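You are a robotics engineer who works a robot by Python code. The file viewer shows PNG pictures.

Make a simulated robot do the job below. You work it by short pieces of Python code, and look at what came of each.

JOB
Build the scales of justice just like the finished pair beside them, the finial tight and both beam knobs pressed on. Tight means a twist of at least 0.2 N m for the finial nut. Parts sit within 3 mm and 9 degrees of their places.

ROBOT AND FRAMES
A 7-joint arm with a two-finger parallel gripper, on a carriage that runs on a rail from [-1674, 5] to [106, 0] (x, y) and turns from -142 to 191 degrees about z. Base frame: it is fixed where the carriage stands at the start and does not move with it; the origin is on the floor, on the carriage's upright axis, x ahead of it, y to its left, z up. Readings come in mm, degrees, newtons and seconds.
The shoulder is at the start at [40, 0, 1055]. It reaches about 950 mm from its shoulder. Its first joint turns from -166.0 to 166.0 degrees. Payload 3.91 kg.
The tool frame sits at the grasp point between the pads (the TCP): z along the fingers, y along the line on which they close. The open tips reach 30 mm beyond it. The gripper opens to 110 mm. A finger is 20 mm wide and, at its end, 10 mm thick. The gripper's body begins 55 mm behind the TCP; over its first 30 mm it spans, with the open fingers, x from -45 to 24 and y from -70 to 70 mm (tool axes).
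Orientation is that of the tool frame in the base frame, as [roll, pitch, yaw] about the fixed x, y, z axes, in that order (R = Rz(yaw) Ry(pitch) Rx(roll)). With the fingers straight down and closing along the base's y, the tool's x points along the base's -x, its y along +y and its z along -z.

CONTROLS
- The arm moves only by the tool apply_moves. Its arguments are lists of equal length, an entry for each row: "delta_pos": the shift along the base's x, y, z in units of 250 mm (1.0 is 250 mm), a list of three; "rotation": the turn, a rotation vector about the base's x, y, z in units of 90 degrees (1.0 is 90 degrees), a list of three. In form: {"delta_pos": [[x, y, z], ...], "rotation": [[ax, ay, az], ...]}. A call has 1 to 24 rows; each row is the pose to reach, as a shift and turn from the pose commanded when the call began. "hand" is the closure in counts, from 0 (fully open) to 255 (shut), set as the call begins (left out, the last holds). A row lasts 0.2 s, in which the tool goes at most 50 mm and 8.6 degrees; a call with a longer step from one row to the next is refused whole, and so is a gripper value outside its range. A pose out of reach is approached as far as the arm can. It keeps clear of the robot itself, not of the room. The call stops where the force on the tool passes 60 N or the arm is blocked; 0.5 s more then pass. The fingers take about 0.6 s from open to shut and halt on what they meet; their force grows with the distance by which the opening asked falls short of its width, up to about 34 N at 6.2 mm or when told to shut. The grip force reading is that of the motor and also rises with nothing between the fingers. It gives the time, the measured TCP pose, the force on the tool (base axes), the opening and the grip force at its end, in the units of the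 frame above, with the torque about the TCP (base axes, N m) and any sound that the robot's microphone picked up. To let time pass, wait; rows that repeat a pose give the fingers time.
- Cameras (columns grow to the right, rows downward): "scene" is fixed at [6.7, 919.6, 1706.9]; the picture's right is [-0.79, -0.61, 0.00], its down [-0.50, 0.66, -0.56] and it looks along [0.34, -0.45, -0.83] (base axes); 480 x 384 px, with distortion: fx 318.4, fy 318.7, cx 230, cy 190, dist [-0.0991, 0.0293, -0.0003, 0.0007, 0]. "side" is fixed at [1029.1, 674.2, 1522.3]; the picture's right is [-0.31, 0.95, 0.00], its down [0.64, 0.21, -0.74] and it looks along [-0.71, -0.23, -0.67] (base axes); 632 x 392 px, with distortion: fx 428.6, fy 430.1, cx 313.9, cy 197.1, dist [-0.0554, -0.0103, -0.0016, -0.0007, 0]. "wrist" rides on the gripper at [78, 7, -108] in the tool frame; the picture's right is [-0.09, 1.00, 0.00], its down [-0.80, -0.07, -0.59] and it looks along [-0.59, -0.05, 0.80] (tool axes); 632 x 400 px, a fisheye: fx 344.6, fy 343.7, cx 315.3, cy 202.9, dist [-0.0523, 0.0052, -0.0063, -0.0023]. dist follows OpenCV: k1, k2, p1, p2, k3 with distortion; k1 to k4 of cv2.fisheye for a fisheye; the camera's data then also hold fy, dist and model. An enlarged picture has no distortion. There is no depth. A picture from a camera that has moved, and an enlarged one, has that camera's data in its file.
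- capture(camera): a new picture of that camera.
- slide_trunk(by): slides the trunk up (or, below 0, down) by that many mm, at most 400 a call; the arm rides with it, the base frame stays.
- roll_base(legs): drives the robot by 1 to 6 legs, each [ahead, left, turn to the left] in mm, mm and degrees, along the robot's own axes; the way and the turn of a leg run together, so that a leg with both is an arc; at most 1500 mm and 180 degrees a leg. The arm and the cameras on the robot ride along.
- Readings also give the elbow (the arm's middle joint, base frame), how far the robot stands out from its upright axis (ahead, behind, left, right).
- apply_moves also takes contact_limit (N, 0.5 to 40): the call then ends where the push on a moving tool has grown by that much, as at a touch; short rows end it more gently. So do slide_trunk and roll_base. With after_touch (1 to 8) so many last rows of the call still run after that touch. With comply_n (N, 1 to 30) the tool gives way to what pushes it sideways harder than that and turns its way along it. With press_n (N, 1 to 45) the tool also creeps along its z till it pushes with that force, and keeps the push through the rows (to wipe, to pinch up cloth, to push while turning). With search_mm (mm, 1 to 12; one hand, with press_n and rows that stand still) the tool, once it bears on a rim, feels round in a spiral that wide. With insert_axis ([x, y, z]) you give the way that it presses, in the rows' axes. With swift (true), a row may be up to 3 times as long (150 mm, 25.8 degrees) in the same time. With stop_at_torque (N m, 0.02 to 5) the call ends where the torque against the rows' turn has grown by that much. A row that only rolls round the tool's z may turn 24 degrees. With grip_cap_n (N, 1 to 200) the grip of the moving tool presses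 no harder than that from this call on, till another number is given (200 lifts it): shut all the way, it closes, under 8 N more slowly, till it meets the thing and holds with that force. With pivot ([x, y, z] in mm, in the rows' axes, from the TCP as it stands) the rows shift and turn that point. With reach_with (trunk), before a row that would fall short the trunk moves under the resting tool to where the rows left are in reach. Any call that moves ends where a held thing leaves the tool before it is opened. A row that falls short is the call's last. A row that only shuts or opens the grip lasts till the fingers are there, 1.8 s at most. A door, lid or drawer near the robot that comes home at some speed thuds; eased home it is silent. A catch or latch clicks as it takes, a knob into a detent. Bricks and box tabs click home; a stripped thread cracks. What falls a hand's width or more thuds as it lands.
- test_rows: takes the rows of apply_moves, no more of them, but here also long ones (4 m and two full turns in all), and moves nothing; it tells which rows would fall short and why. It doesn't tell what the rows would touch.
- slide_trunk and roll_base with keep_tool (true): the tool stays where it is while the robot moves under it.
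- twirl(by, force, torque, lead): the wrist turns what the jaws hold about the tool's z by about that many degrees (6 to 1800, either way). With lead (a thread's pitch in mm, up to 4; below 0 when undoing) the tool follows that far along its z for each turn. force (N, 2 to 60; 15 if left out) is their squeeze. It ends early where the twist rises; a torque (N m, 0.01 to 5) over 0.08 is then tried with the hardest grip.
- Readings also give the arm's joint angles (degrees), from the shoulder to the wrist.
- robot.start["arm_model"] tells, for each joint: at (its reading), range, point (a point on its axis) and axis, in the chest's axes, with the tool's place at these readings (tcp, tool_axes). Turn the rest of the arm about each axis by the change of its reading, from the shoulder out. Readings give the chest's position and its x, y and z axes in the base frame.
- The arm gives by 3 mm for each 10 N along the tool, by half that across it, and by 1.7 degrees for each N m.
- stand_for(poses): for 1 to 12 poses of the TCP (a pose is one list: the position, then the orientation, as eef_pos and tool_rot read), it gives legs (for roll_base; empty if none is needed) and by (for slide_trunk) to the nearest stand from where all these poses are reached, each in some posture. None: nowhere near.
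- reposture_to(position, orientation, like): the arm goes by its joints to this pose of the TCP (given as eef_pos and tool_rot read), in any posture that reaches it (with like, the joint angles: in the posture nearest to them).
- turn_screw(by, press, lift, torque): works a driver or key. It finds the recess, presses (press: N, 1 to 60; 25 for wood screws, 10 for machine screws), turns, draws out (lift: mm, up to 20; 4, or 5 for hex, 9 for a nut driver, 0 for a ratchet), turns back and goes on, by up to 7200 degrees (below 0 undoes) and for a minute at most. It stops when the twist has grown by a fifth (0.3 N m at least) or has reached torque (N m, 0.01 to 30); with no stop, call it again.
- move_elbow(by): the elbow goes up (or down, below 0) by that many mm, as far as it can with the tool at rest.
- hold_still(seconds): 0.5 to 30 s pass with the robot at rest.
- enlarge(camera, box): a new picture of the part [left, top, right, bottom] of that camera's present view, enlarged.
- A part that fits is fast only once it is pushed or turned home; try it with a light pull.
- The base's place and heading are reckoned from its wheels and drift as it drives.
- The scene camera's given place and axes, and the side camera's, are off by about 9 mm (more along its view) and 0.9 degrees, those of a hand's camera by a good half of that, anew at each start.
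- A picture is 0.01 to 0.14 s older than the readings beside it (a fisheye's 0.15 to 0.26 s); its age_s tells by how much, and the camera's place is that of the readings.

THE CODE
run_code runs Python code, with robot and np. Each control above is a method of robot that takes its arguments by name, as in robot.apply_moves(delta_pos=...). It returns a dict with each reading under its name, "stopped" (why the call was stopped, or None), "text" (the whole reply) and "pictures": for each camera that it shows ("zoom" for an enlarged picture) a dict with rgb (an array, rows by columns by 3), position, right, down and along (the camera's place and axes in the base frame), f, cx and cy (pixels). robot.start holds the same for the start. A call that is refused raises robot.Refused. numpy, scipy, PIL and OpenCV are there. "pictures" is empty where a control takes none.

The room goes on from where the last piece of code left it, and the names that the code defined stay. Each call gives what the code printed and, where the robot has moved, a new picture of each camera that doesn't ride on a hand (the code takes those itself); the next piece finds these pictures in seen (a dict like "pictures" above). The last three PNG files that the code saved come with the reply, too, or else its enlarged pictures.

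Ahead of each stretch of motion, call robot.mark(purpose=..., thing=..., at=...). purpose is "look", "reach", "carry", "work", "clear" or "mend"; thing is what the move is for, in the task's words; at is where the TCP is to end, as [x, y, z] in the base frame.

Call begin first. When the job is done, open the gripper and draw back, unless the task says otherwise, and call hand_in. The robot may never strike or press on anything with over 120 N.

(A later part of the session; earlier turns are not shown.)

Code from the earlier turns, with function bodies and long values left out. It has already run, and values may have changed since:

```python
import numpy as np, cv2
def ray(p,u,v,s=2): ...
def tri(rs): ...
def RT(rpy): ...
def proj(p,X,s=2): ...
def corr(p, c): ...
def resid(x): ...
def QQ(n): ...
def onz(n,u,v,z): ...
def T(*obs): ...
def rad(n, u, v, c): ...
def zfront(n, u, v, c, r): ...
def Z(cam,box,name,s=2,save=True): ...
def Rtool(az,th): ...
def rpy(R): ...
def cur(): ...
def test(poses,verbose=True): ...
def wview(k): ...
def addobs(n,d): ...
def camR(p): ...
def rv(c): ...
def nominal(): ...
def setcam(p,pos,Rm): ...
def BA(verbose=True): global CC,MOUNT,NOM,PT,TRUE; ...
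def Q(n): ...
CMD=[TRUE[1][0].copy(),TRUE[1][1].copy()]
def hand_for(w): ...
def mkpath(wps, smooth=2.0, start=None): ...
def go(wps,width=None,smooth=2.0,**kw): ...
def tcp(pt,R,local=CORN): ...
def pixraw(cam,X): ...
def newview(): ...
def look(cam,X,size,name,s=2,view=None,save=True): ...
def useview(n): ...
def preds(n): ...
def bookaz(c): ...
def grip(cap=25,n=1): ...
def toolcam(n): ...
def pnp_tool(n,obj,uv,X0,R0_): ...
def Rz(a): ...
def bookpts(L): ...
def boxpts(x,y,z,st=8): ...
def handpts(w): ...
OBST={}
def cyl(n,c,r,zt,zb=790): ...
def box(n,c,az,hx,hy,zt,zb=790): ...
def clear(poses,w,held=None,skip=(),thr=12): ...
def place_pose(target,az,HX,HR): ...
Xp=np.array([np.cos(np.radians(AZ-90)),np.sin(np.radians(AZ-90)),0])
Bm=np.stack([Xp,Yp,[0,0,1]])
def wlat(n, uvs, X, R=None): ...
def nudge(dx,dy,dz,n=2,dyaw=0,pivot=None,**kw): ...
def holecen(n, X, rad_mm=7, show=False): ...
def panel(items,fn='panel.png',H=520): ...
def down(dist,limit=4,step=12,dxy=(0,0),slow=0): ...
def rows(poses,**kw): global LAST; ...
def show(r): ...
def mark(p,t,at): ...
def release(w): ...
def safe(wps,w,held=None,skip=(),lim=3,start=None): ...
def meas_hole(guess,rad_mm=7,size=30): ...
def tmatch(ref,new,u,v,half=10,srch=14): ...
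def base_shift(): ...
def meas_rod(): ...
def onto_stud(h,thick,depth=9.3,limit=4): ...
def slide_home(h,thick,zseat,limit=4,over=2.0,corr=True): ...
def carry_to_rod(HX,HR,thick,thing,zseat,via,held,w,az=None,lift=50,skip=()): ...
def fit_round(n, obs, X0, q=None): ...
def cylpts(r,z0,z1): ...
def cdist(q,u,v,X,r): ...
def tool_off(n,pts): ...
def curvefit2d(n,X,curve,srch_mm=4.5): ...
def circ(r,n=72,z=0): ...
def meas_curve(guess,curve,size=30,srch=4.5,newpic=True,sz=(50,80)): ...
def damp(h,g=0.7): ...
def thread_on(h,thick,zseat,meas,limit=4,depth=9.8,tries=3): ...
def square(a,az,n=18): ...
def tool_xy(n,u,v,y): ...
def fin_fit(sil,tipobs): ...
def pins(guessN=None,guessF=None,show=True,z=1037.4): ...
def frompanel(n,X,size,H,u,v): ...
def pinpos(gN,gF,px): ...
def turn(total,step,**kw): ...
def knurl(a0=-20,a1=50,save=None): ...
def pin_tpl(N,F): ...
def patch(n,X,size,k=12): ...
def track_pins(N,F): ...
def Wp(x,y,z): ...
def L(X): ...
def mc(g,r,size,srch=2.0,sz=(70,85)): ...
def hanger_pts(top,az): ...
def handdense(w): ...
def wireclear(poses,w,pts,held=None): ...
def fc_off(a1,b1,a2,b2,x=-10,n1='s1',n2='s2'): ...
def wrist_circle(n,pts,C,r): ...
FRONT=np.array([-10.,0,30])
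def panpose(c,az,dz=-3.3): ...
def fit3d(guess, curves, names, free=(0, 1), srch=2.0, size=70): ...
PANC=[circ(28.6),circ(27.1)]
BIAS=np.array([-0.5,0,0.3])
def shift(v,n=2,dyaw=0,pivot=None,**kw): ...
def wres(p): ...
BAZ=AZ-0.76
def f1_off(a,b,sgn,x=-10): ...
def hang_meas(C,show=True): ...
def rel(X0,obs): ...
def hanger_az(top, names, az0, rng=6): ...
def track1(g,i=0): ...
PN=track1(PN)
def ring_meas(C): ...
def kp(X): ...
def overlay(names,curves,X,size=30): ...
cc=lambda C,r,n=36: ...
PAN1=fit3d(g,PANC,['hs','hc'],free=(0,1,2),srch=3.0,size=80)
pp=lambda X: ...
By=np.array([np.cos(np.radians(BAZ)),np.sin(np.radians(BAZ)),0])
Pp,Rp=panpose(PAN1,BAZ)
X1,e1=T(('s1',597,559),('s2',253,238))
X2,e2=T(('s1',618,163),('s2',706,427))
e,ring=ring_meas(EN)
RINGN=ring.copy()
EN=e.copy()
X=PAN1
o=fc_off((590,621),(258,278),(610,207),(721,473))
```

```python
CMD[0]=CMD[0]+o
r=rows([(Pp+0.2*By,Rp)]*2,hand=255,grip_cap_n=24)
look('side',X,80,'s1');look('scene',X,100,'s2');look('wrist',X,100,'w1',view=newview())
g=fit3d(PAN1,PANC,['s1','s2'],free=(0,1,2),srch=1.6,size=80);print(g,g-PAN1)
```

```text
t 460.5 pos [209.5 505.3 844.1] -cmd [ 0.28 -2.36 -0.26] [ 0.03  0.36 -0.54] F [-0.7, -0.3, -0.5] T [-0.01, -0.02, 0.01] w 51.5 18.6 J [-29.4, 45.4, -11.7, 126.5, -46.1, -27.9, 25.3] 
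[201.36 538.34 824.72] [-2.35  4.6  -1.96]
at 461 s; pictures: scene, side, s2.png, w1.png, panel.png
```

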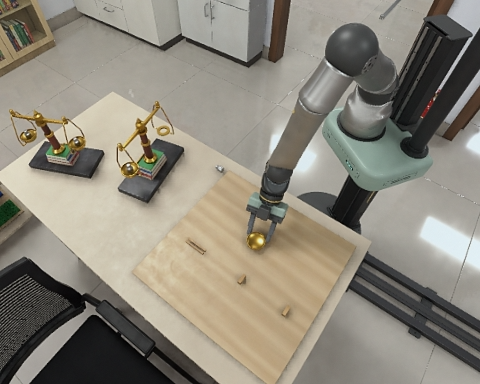

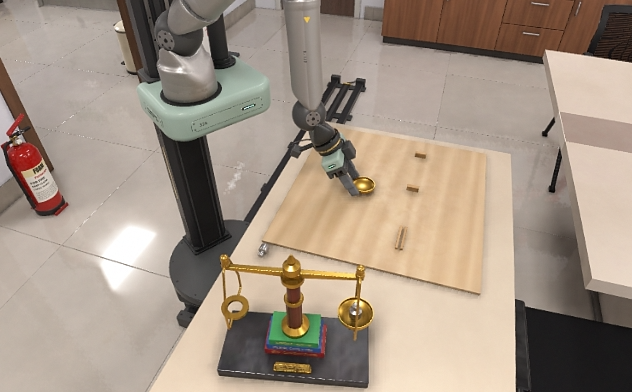

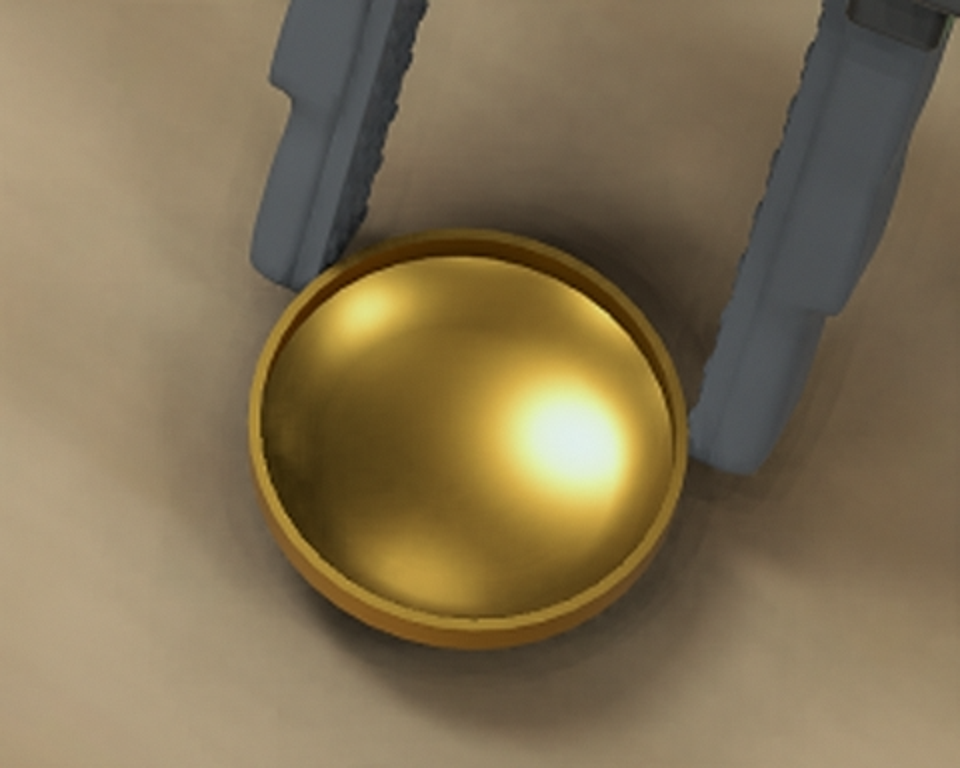

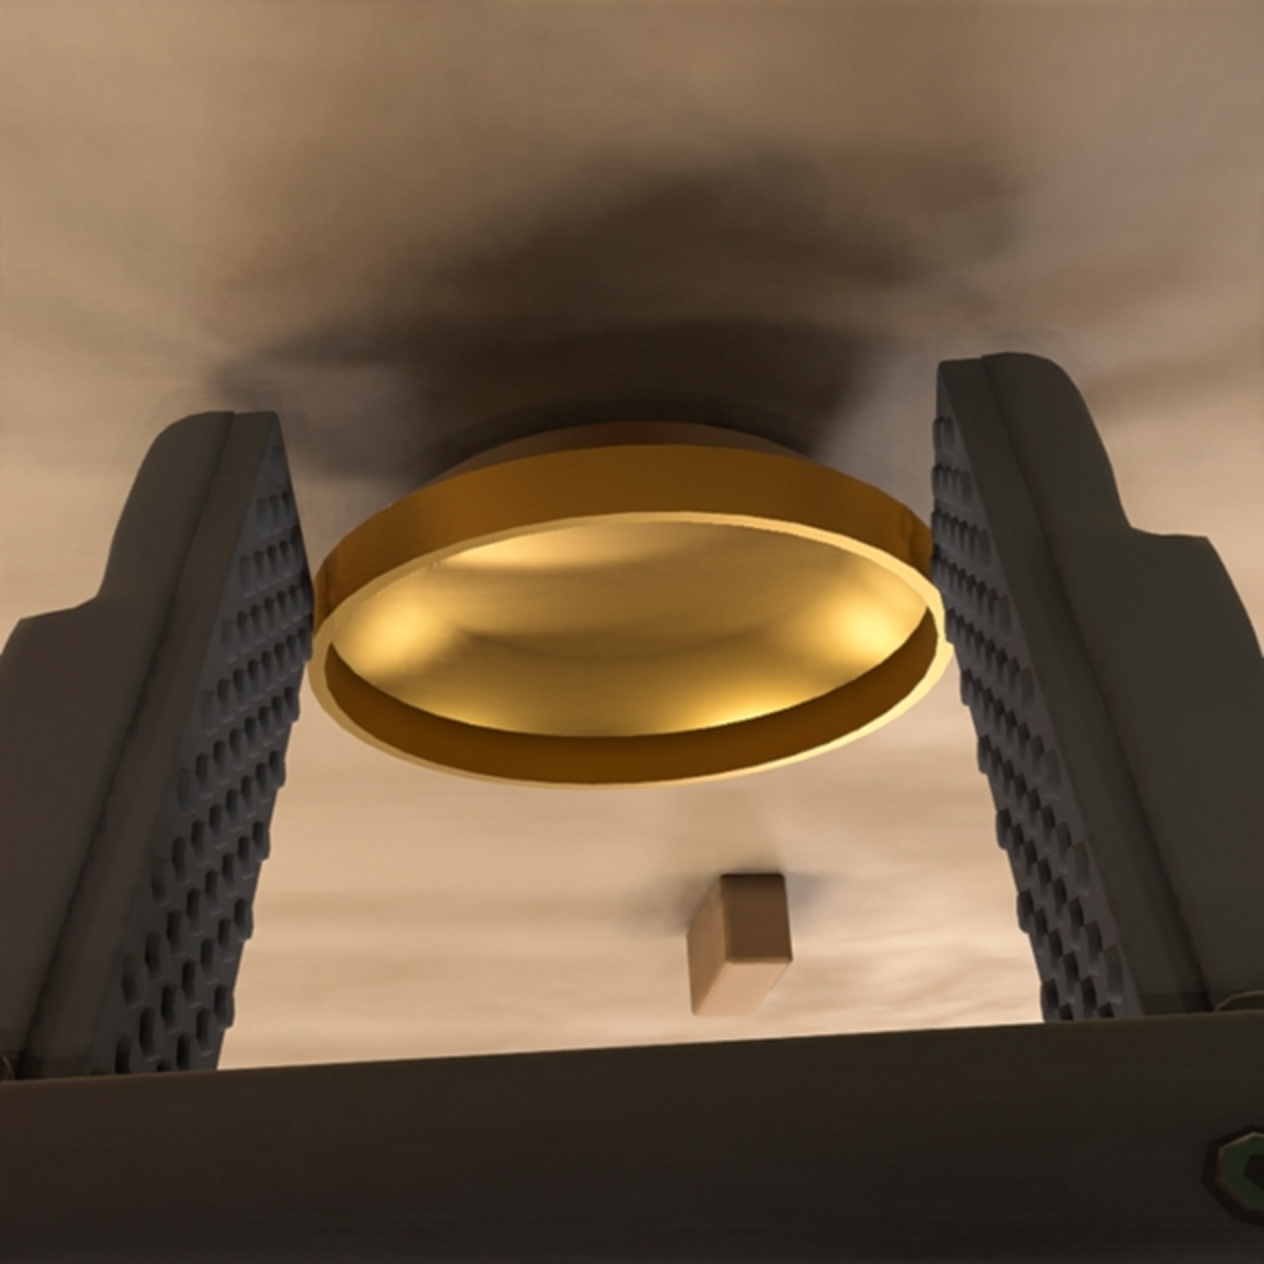

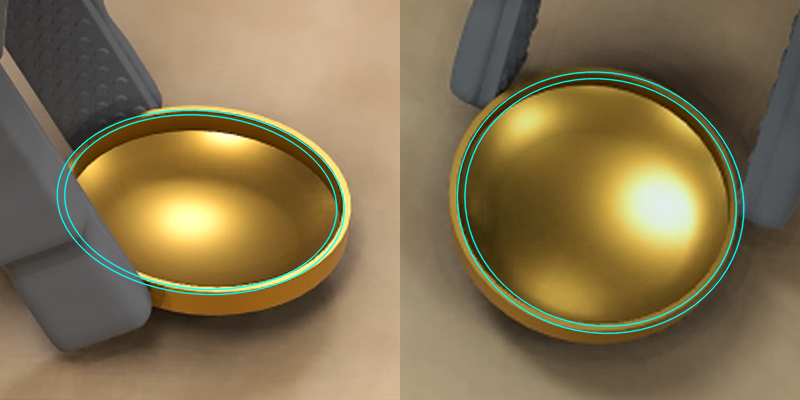

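```python
robot.mark(purpose='mend',thing='pan',at=[float(x) for x in CMD[0]+7*By])
r=release(65)
X=PAN1+7*By
look('side',X,80,'s1');look('scene',X,100,'s2');look('wrist',X,100,'w1',view=newview())
g=fit3d(X,PANC,['s1','s2'],free=(0,1),srch=6,size=80);print(g,Rz(BAZ-90).T@(g-PAN1))
```

```text
t 461.1 pos [209.6 505.3 844.2] -cmd [ 0.38 -2.36 -0.16] [ 0.03  0.36 -0.54] F [0.0, 0.2, -0.8] T [-0.04, -0.01, 0.0] w 64.9 0.0 J [-29.4, 45.4, -11.7, 126.5, -46.1, -27.9, 25.3] 
   >> ['mean force: [0.1, -0.23, -0.15]']
[202.45 539.43 826.68] [-0.06  5.83  0.  ]
at 461 s; pictures: scene, side, s2.png, w1.png, panel.png
```

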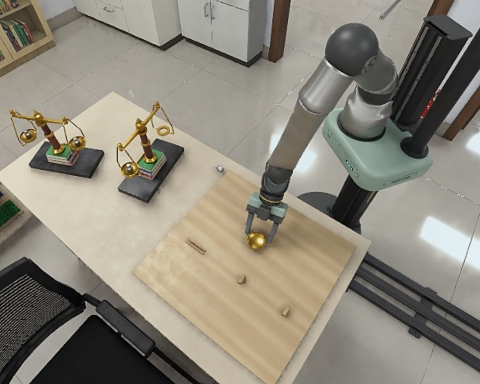

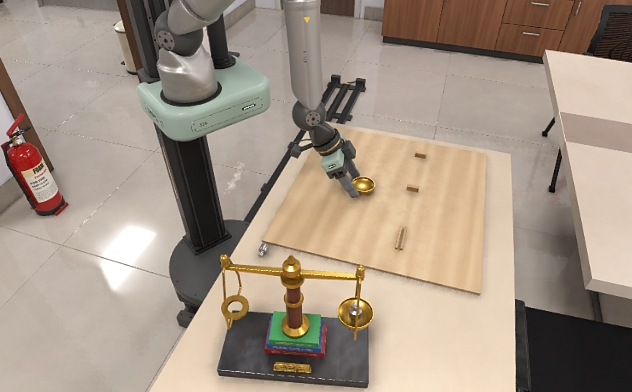

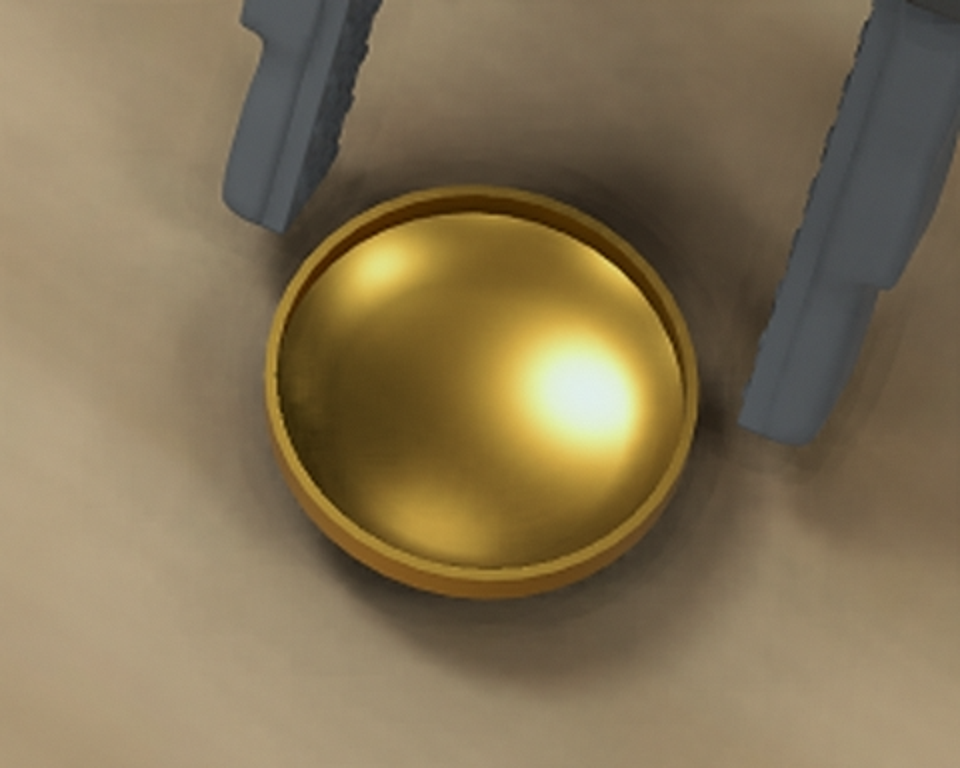

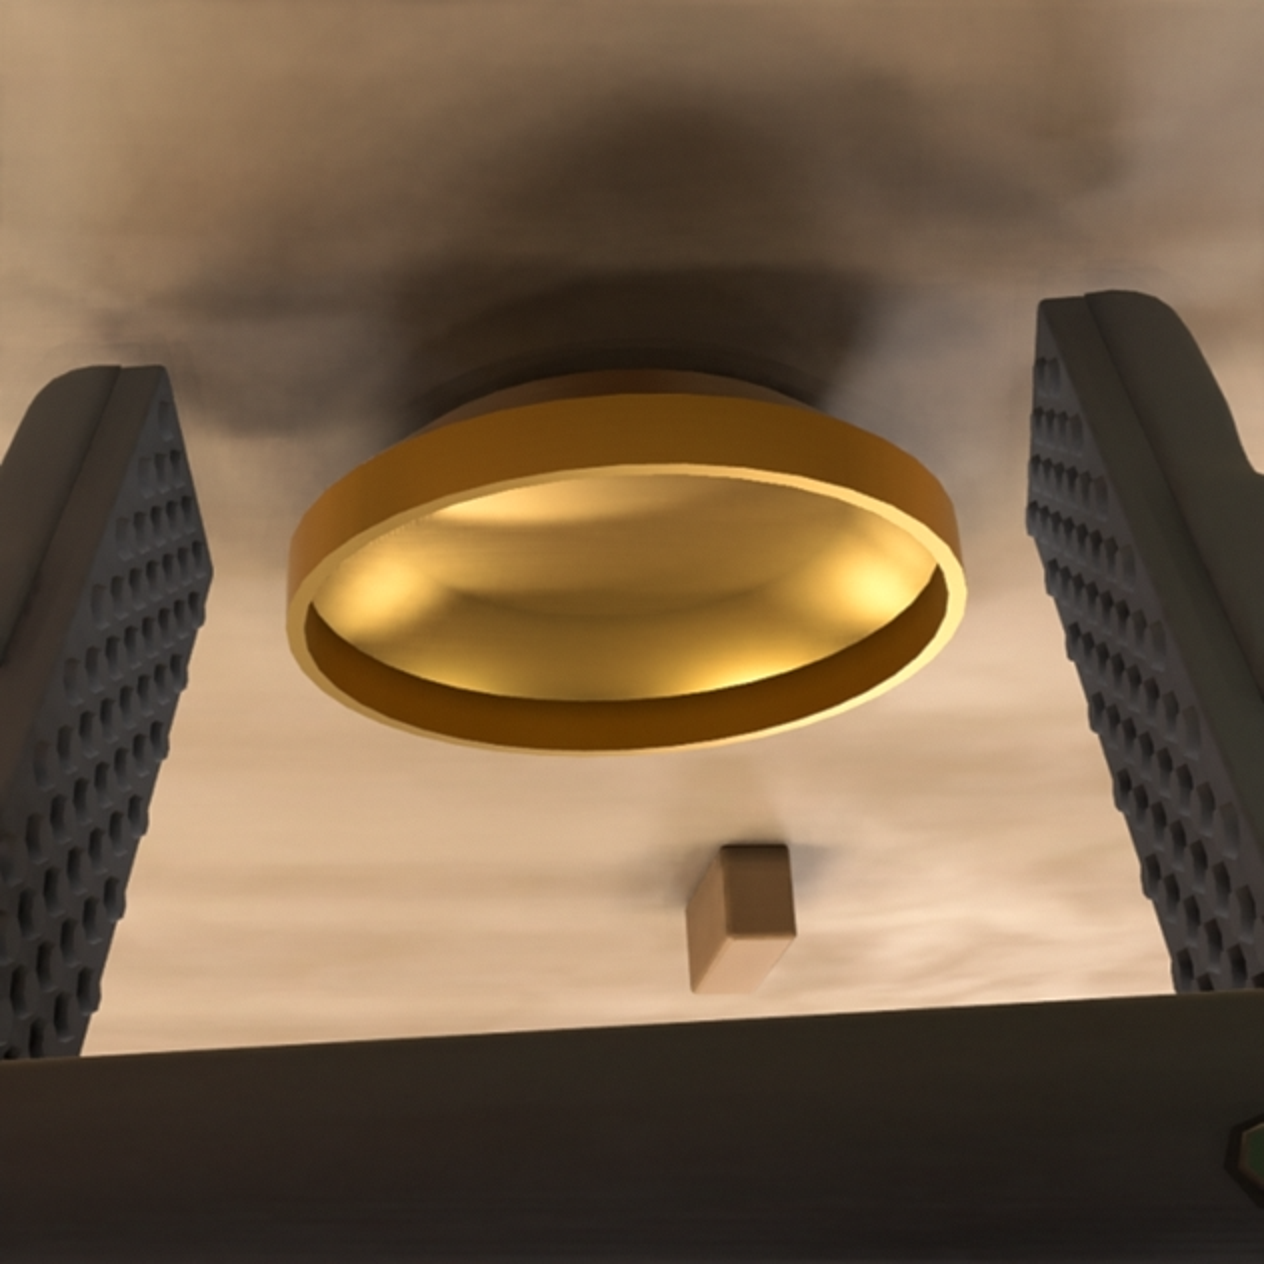

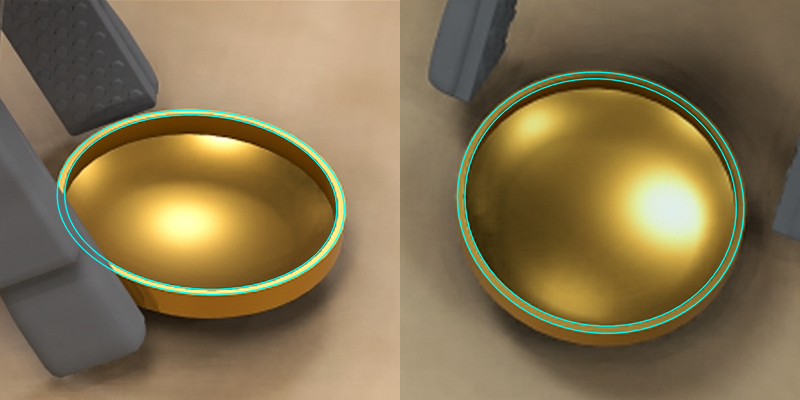

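```python
PAN1=g.copy()
print(proj(Q('s1'),CMD[0]+CMD[1]@[-10,33.3,30])[0],[proj(Q('s2'),CMD[0]+CMD[1]@[-10,s*33.3,30])[0] for s in(-1,1)])
Xa=onz('s2',280,233,823.6);Xb=onz('s2',739,425,823.9)
for Xc in(Xa,Xb): print((Rz(BAZ-90).T@(Xc-PAN1)).round(2))
o=(Xa+Xb)/2-(CMD[0]+CMD[1]@FRONT);print(o)
CMD[0]=CMD[0]+o
dsh=0.9
Pp,Rp=panpose(PAN1,BAZ,-3.2)
r=rows([((CMD[0]+Pp)/2,Rp),(Pp,Rp)],hand=hand_for(61.5))
X=PAN1
look('side',X,80,'s1');look('scene',X,100,'s2');look('wrist',X,100,'w1',view=newview())
for n in('s1','s2','w1'):
    print(n,'pan',proj(Q(n),PAN1)[0].round(0),'front corners',[proj(Q(n),CMD[0]+CMD[1]@[-10,s*31.5,30])[0].round(0) for s in(-1,1)])
```

```text
[536.48 205.83] [array([275.31, 242.68]), array([734.68, 432.04])]
[ 33.32 -10.32  -3.08]
[-33.44  -9.77  -2.78]
[ 0.14 -1.22  0.37]
t 462.1 pos [206.8 515.  843.4] -cmd [-0.73 -0.4  -1.06] [ 0.03  0.36 -0.54] F [-0.2, -0.8, 0.7] T [0.0, 0.0, 0.01] w 61.4 0.1 J [-29.1, 45.7, -10.8, 125.0, -46.7, -26.6, 26.3] 
s1 pan [630. 388.] front corners [array([614., 611.]), array([623., 219.])]
s2 pan [480. 380.] front corners [array([265., 296.]), array([701., 476.])]
w1 pan [626. 644.] front corners [array([264., 632.]), array([990., 581.])]
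at 462 s; pictures: scene, side, s1.png, s2.png, w1.png
```

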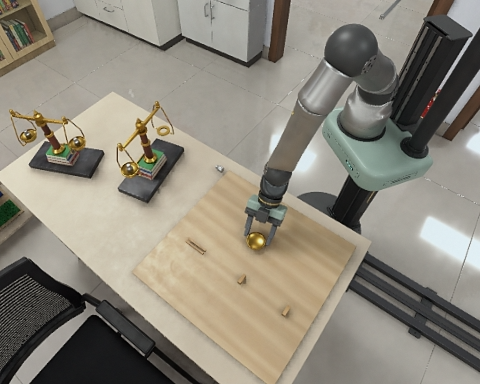

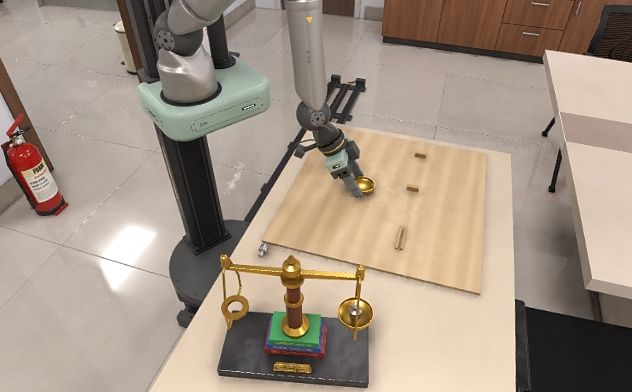

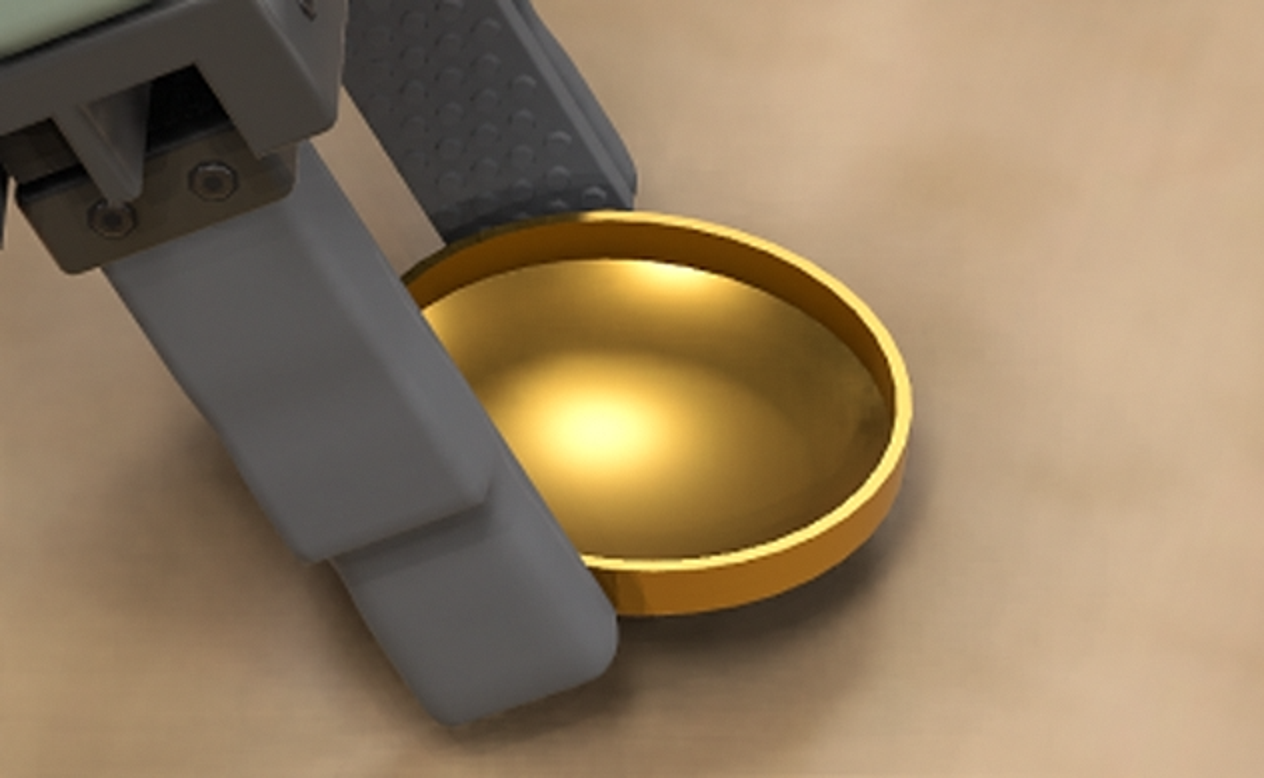

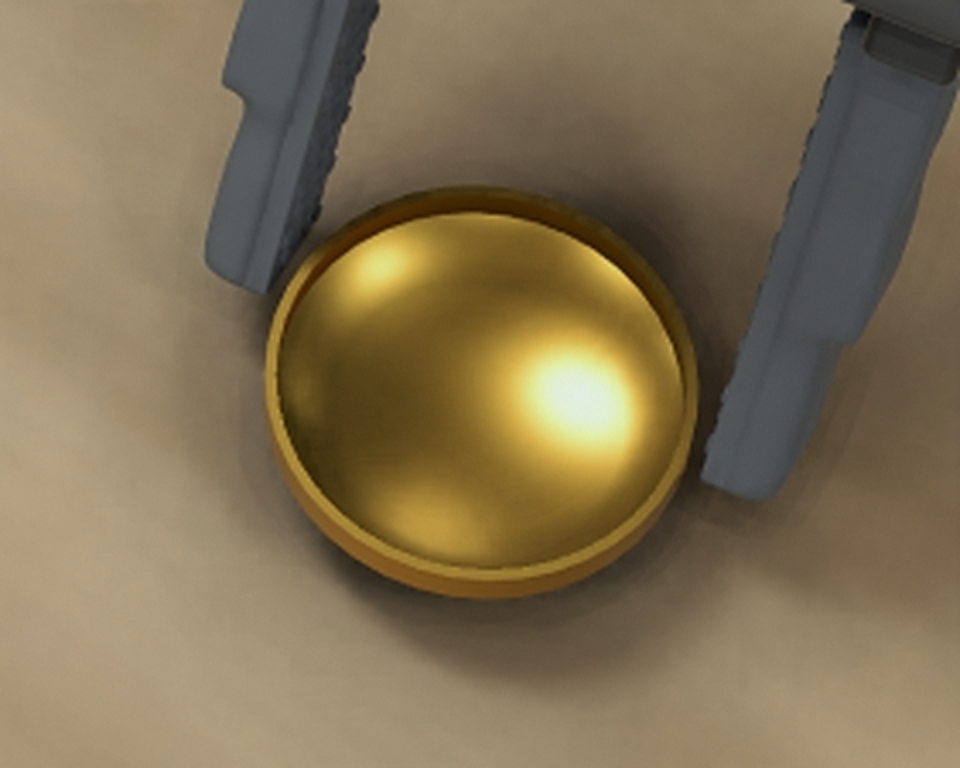

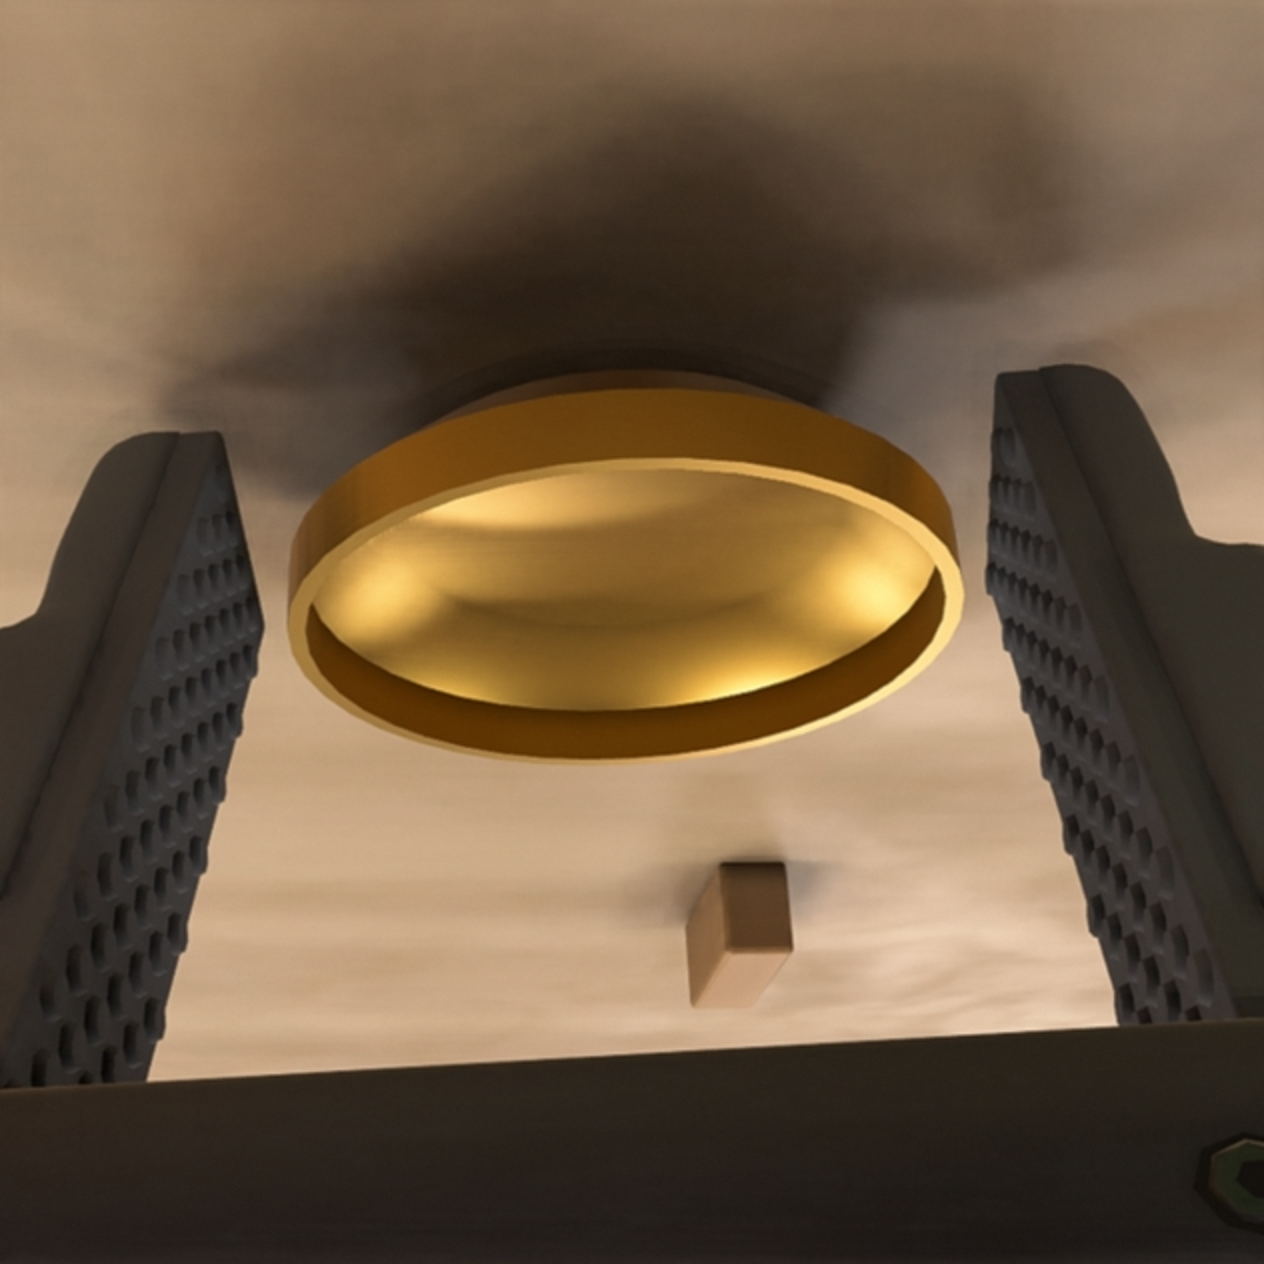

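```python
for a,b in(((617,612),(265,294)),((631,211),(702,480))):
    Xc,e=T(('s1',*a),('s2',*b));print((Rz(BAZ-90).T@(Xc-PAN1)).round(2),e)
r=grip(24,1)
look('side',X,80,'s1');look('scene',X,100,'s2');look('wrist',X,100,'w1',view=newview())
g=fit3d(PAN1,PANC,['s1','s2'],free=(0,1,2),srch=2.4,size=80);print(g,Rz(BAZ-90).T@(g-PAN1))
```

```text
[31.62 -0.79 -3.01] [0.3, 0.3]
[-31.91  -0.14  -2.42] [0.0, 0.0]
t 463.1 pos [206.8 515.  843.4] -cmd [-0.73 -0.4  -1.06] [ 0.03  0.36 -0.54] F [0.6, -0.4, 0.1] T [-0.03, 0.02, 0.02] w 56.6 20.6 J [-29.1, 45.7, -10.8, 125.0, -46.7, -26.6, 26.3] 
   >> ['mean force: [0.11, -0.1, 0.26]']
[202.5  539.58 826.92] [0.08 0.14 0.24]
at 463 s; pictures: scene, side, s2.png, w1.png, panel.png
```

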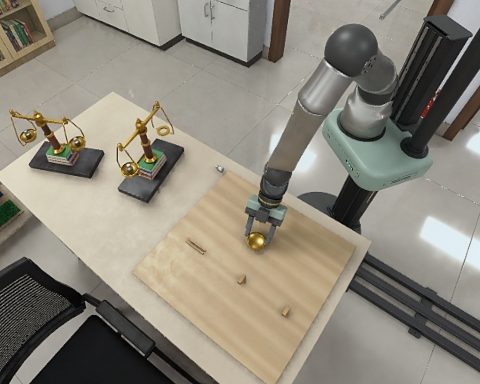

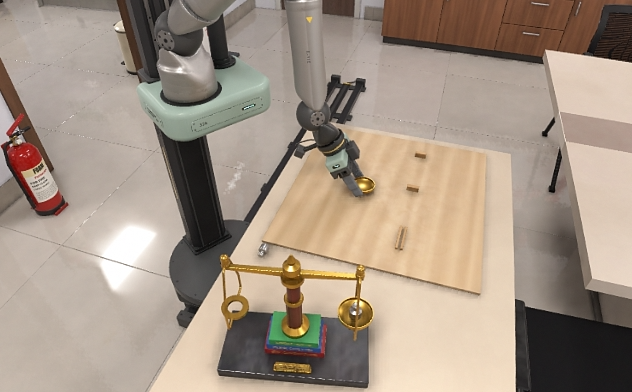

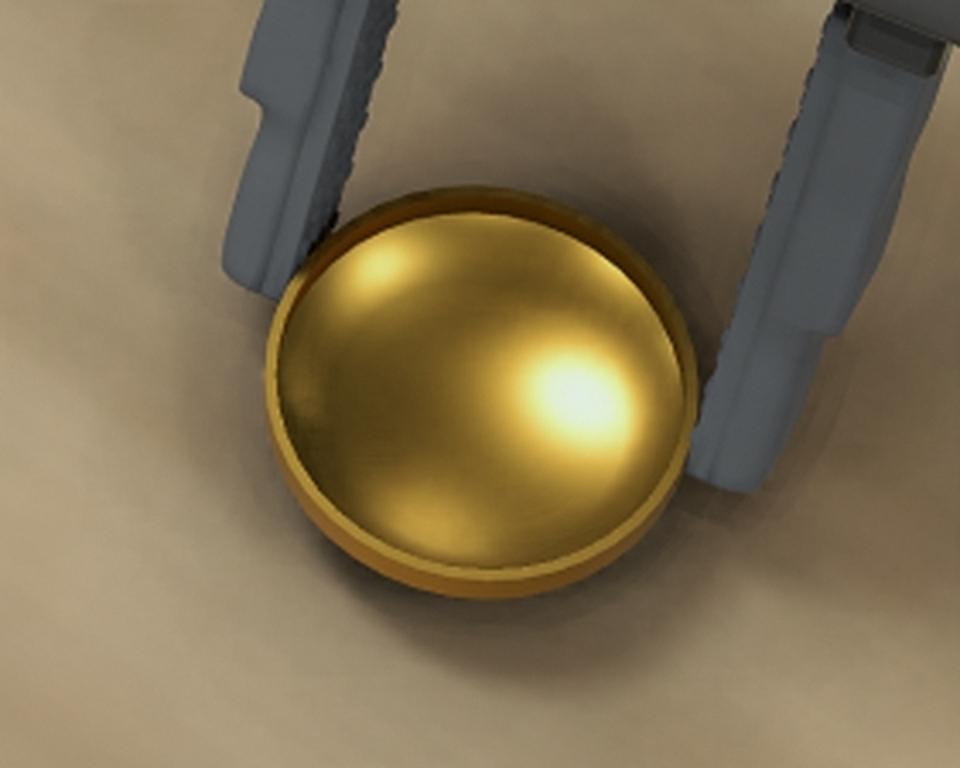

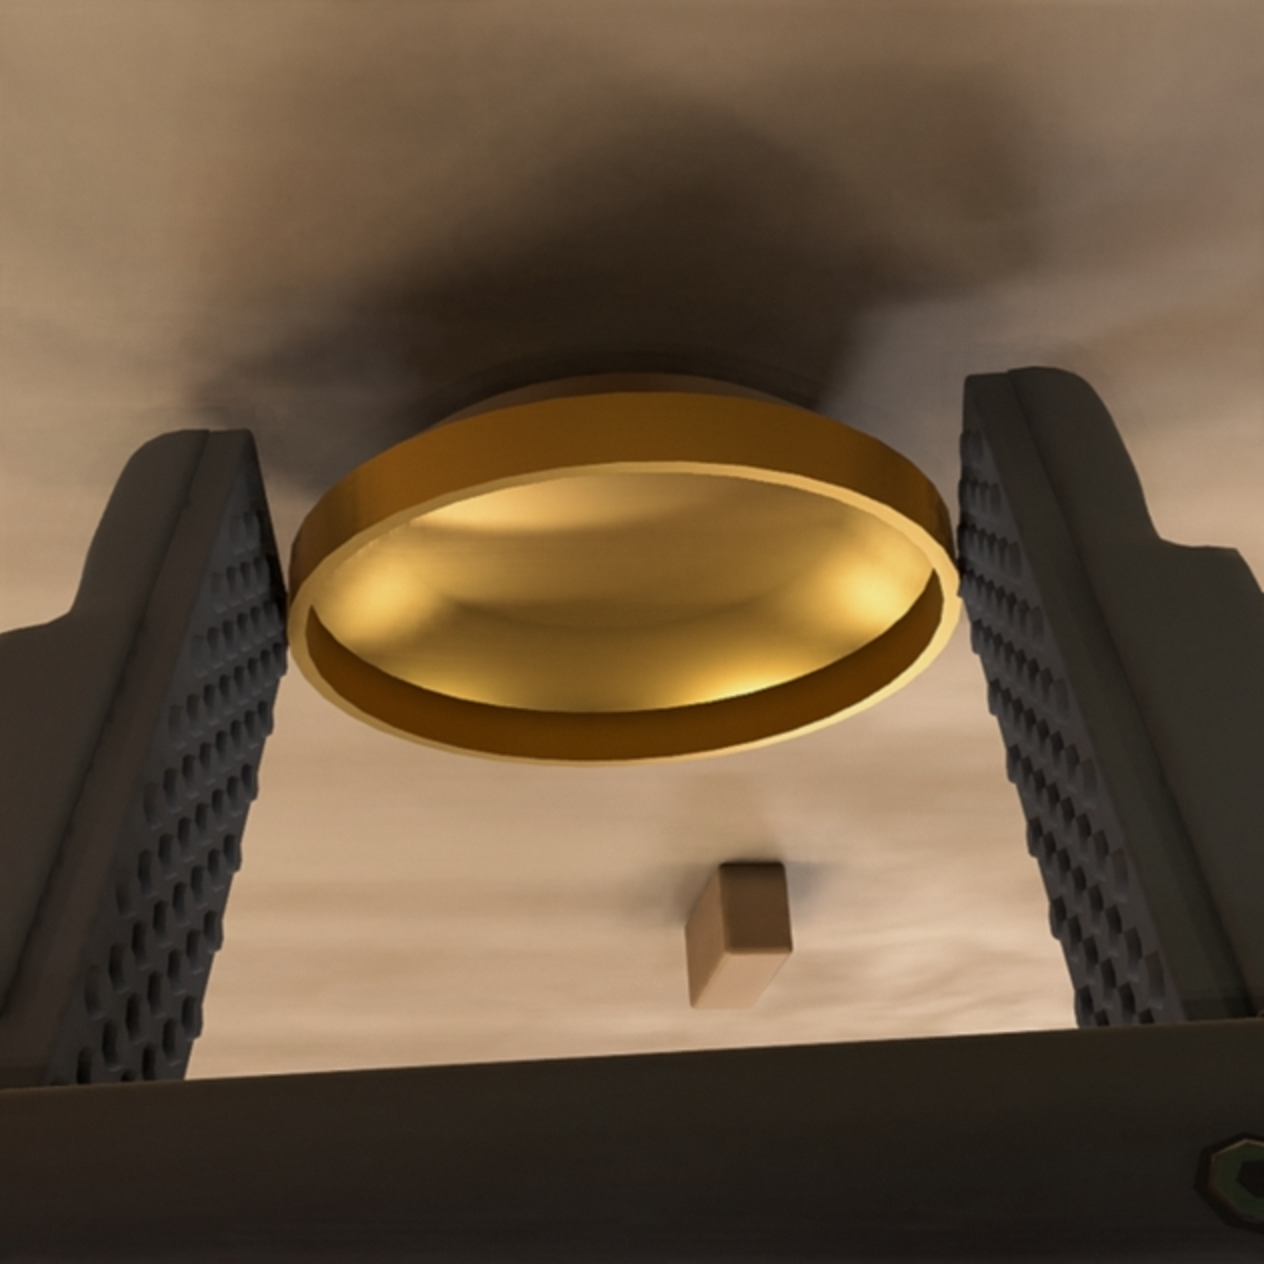

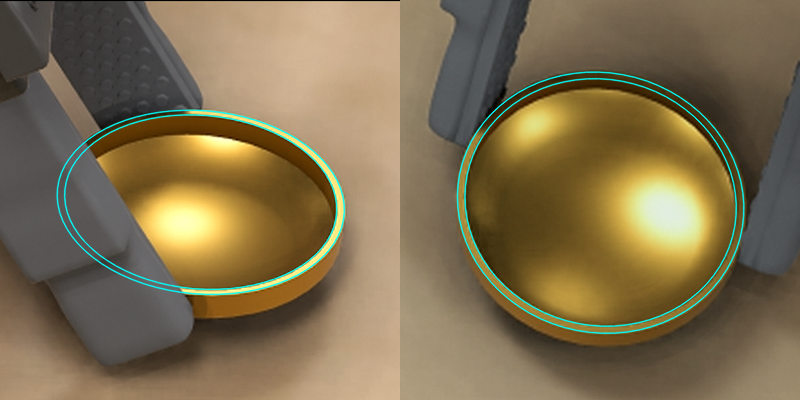

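```python
PAN1=g.copy();HXp=CMD[1].T@(PAN1-CMD[0]);print(HXp)
OBST.pop('pan1',None)
PANT=RINGN+[0,0,13.1]
robot.mark(purpose='carry',thing='pan',at=[float(x) for x in pp(PANT)])
r=go([(CMD[0]+[0,0,22]+4*Xp,Rp,11)],smooth=1.0)
X=CMD[0]+CMD[1]@HXp
look('side',X,80,'s1',save=False);look('scene',X,100,'s2',save=False);look('wrist',X,100,'w1',view=newview())
g=fit3d(X,PANC,['s1','s2'],free=(0,1,2),srch=2.4,size=80);print(g,Rz(BAZ-90).T@(g-X))
look('side',EN+[0,0,-95],100,'hs',save=False);look('scene',EN+[0,0,-95],110,'hc',save=False)
hp=hanger_pts(EN,BAZ-90)
panel([(n,EN+[0,0,-95],100,[proj(Q(n),hp[:-76][:len(hp[:-76])//2],1),proj(Q(n),hp[:-76][len(hp[:-76])//2:],1)]) for n in('hs','hc')],H=700)
```

```text
[-12.62  -0.08  27.54]
t 464.2 pos [210.6 516.  865.3] -cmd [-0.83 -0.28 -1.16] [ 0.03  0.36 -0.54] F [-0.1, 0.3, 0.5] T [0.0, 0.02, -0.01] w 56.6 20.6 J [-26.9, 42.1, -8.9, 125.6, -50.5, -23.7, 28.8] 
[206.1  540.72 848.87] [-0.24  0.32 -0.06]
at 464 s; pictures: scene, side, w1.png, panel.png
```

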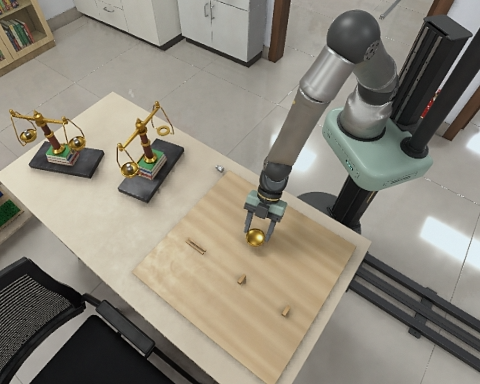

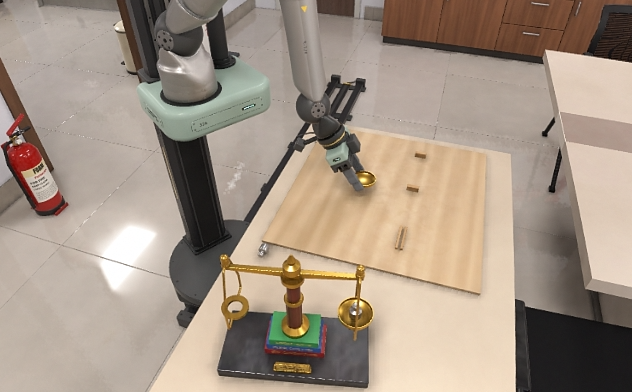

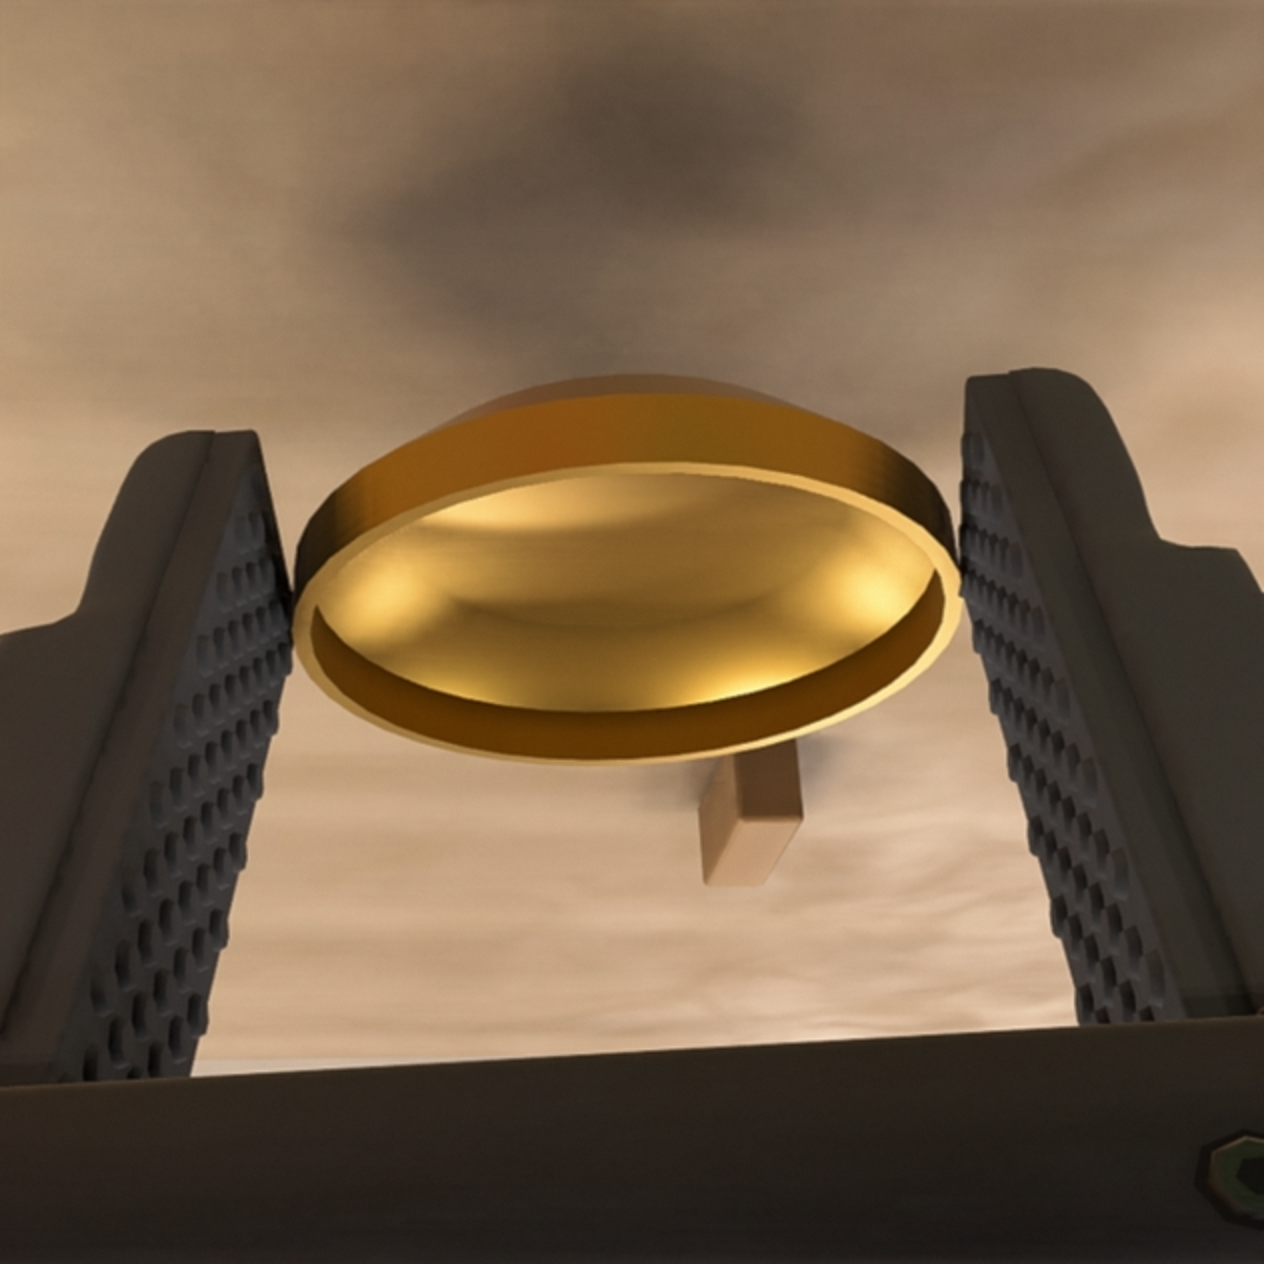

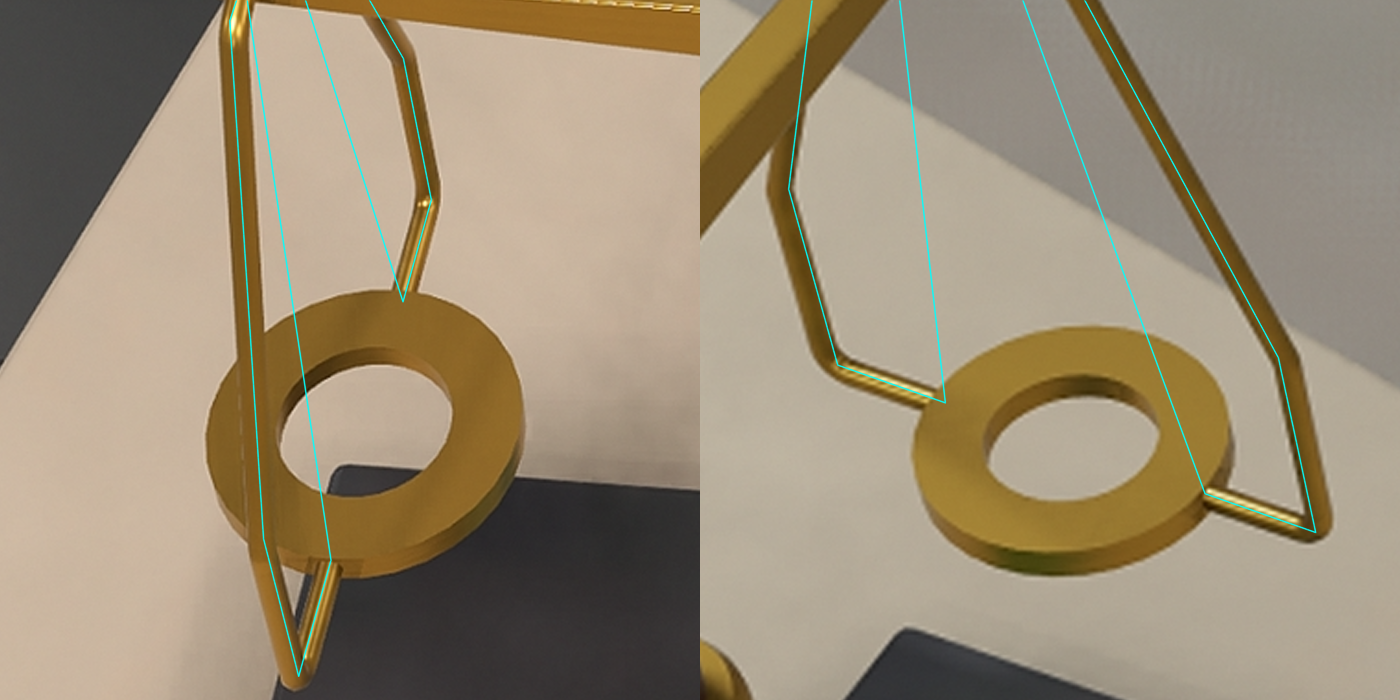

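```python
heldp=HXp+np.vstack([circ(28.6,48),circ(28.6,48,-5.5),circ(20,36,-10),circ(11,24,-17.5)])@Rp
wps2=[(CMD[0]+[25,-10,35],Rp,28),(pp(PANT-100*By-130*Xp+[0,0,16]),Rp,42),(pp(PANT-75*By+[0,0,13]),Rp,30),(pp(PANT-30*By+[0,0,12]),Rp,20),(pp(PANT-9*By+[0,0,11]),Rp,10)]
ps2=mkpath(wps2);print(len(ps2))
clear(ps2,57,heldp,skip=('hN',),thr=20);wireclear(ps2,56.6,hp,heldp)
t=test(ps2[-24:])
if 'every row' in t['text']:
    r=go(wps2)
    X=CMD[0]+CMD[1]@HXp
    look('side',X,90,'s1');look('scene',X,100,'s2');look('wrist',X,110,'w1',view=newview())
    g=fit3d(X,PANC,['s1','s2'],free=(0,1,2),srch=3.6,size=80);print('pan-cmd',Bm@(g-X),'pan-target',Bm@(g-PANT))
```

```text
23
clearance {'beam': (16.4, 22, [-45.0, 4.0, -55.0]), 'pinN': (19.7, 22, [-45.0, 4.0, -55.0]), 'ringN': (5.6, 22, [-2.0, -11.0, 42.0]), 'knobN': (16.7, 22, [-45.0, 4.0, -55.0])} of 23
wire clearance (np.float64(7.6), 19, [-12.0, -5.0, 48.0], [687.0, 406.0, 915.0])
every row is in reach
t 469.1 pos [686.6 391.8 956.6] -cmd [ 0.55  0.32 -2.  ] [ 0.01  0.44 -0.49] F [-0.7, -0.3, -0.9] T [-0.04, 0.03, -0.02] w 56.5 20.3 J [16.1, 56.2, -27.3, 74.5, -118.5, -63.1, 68.2] 
pan-cmd [-2.    0.29 -0.6 ] pan-target [-2.12 -8.71 10.4 ]
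at 469 s; pictures: scene, side, s2.png, w1.png, panel.png
```

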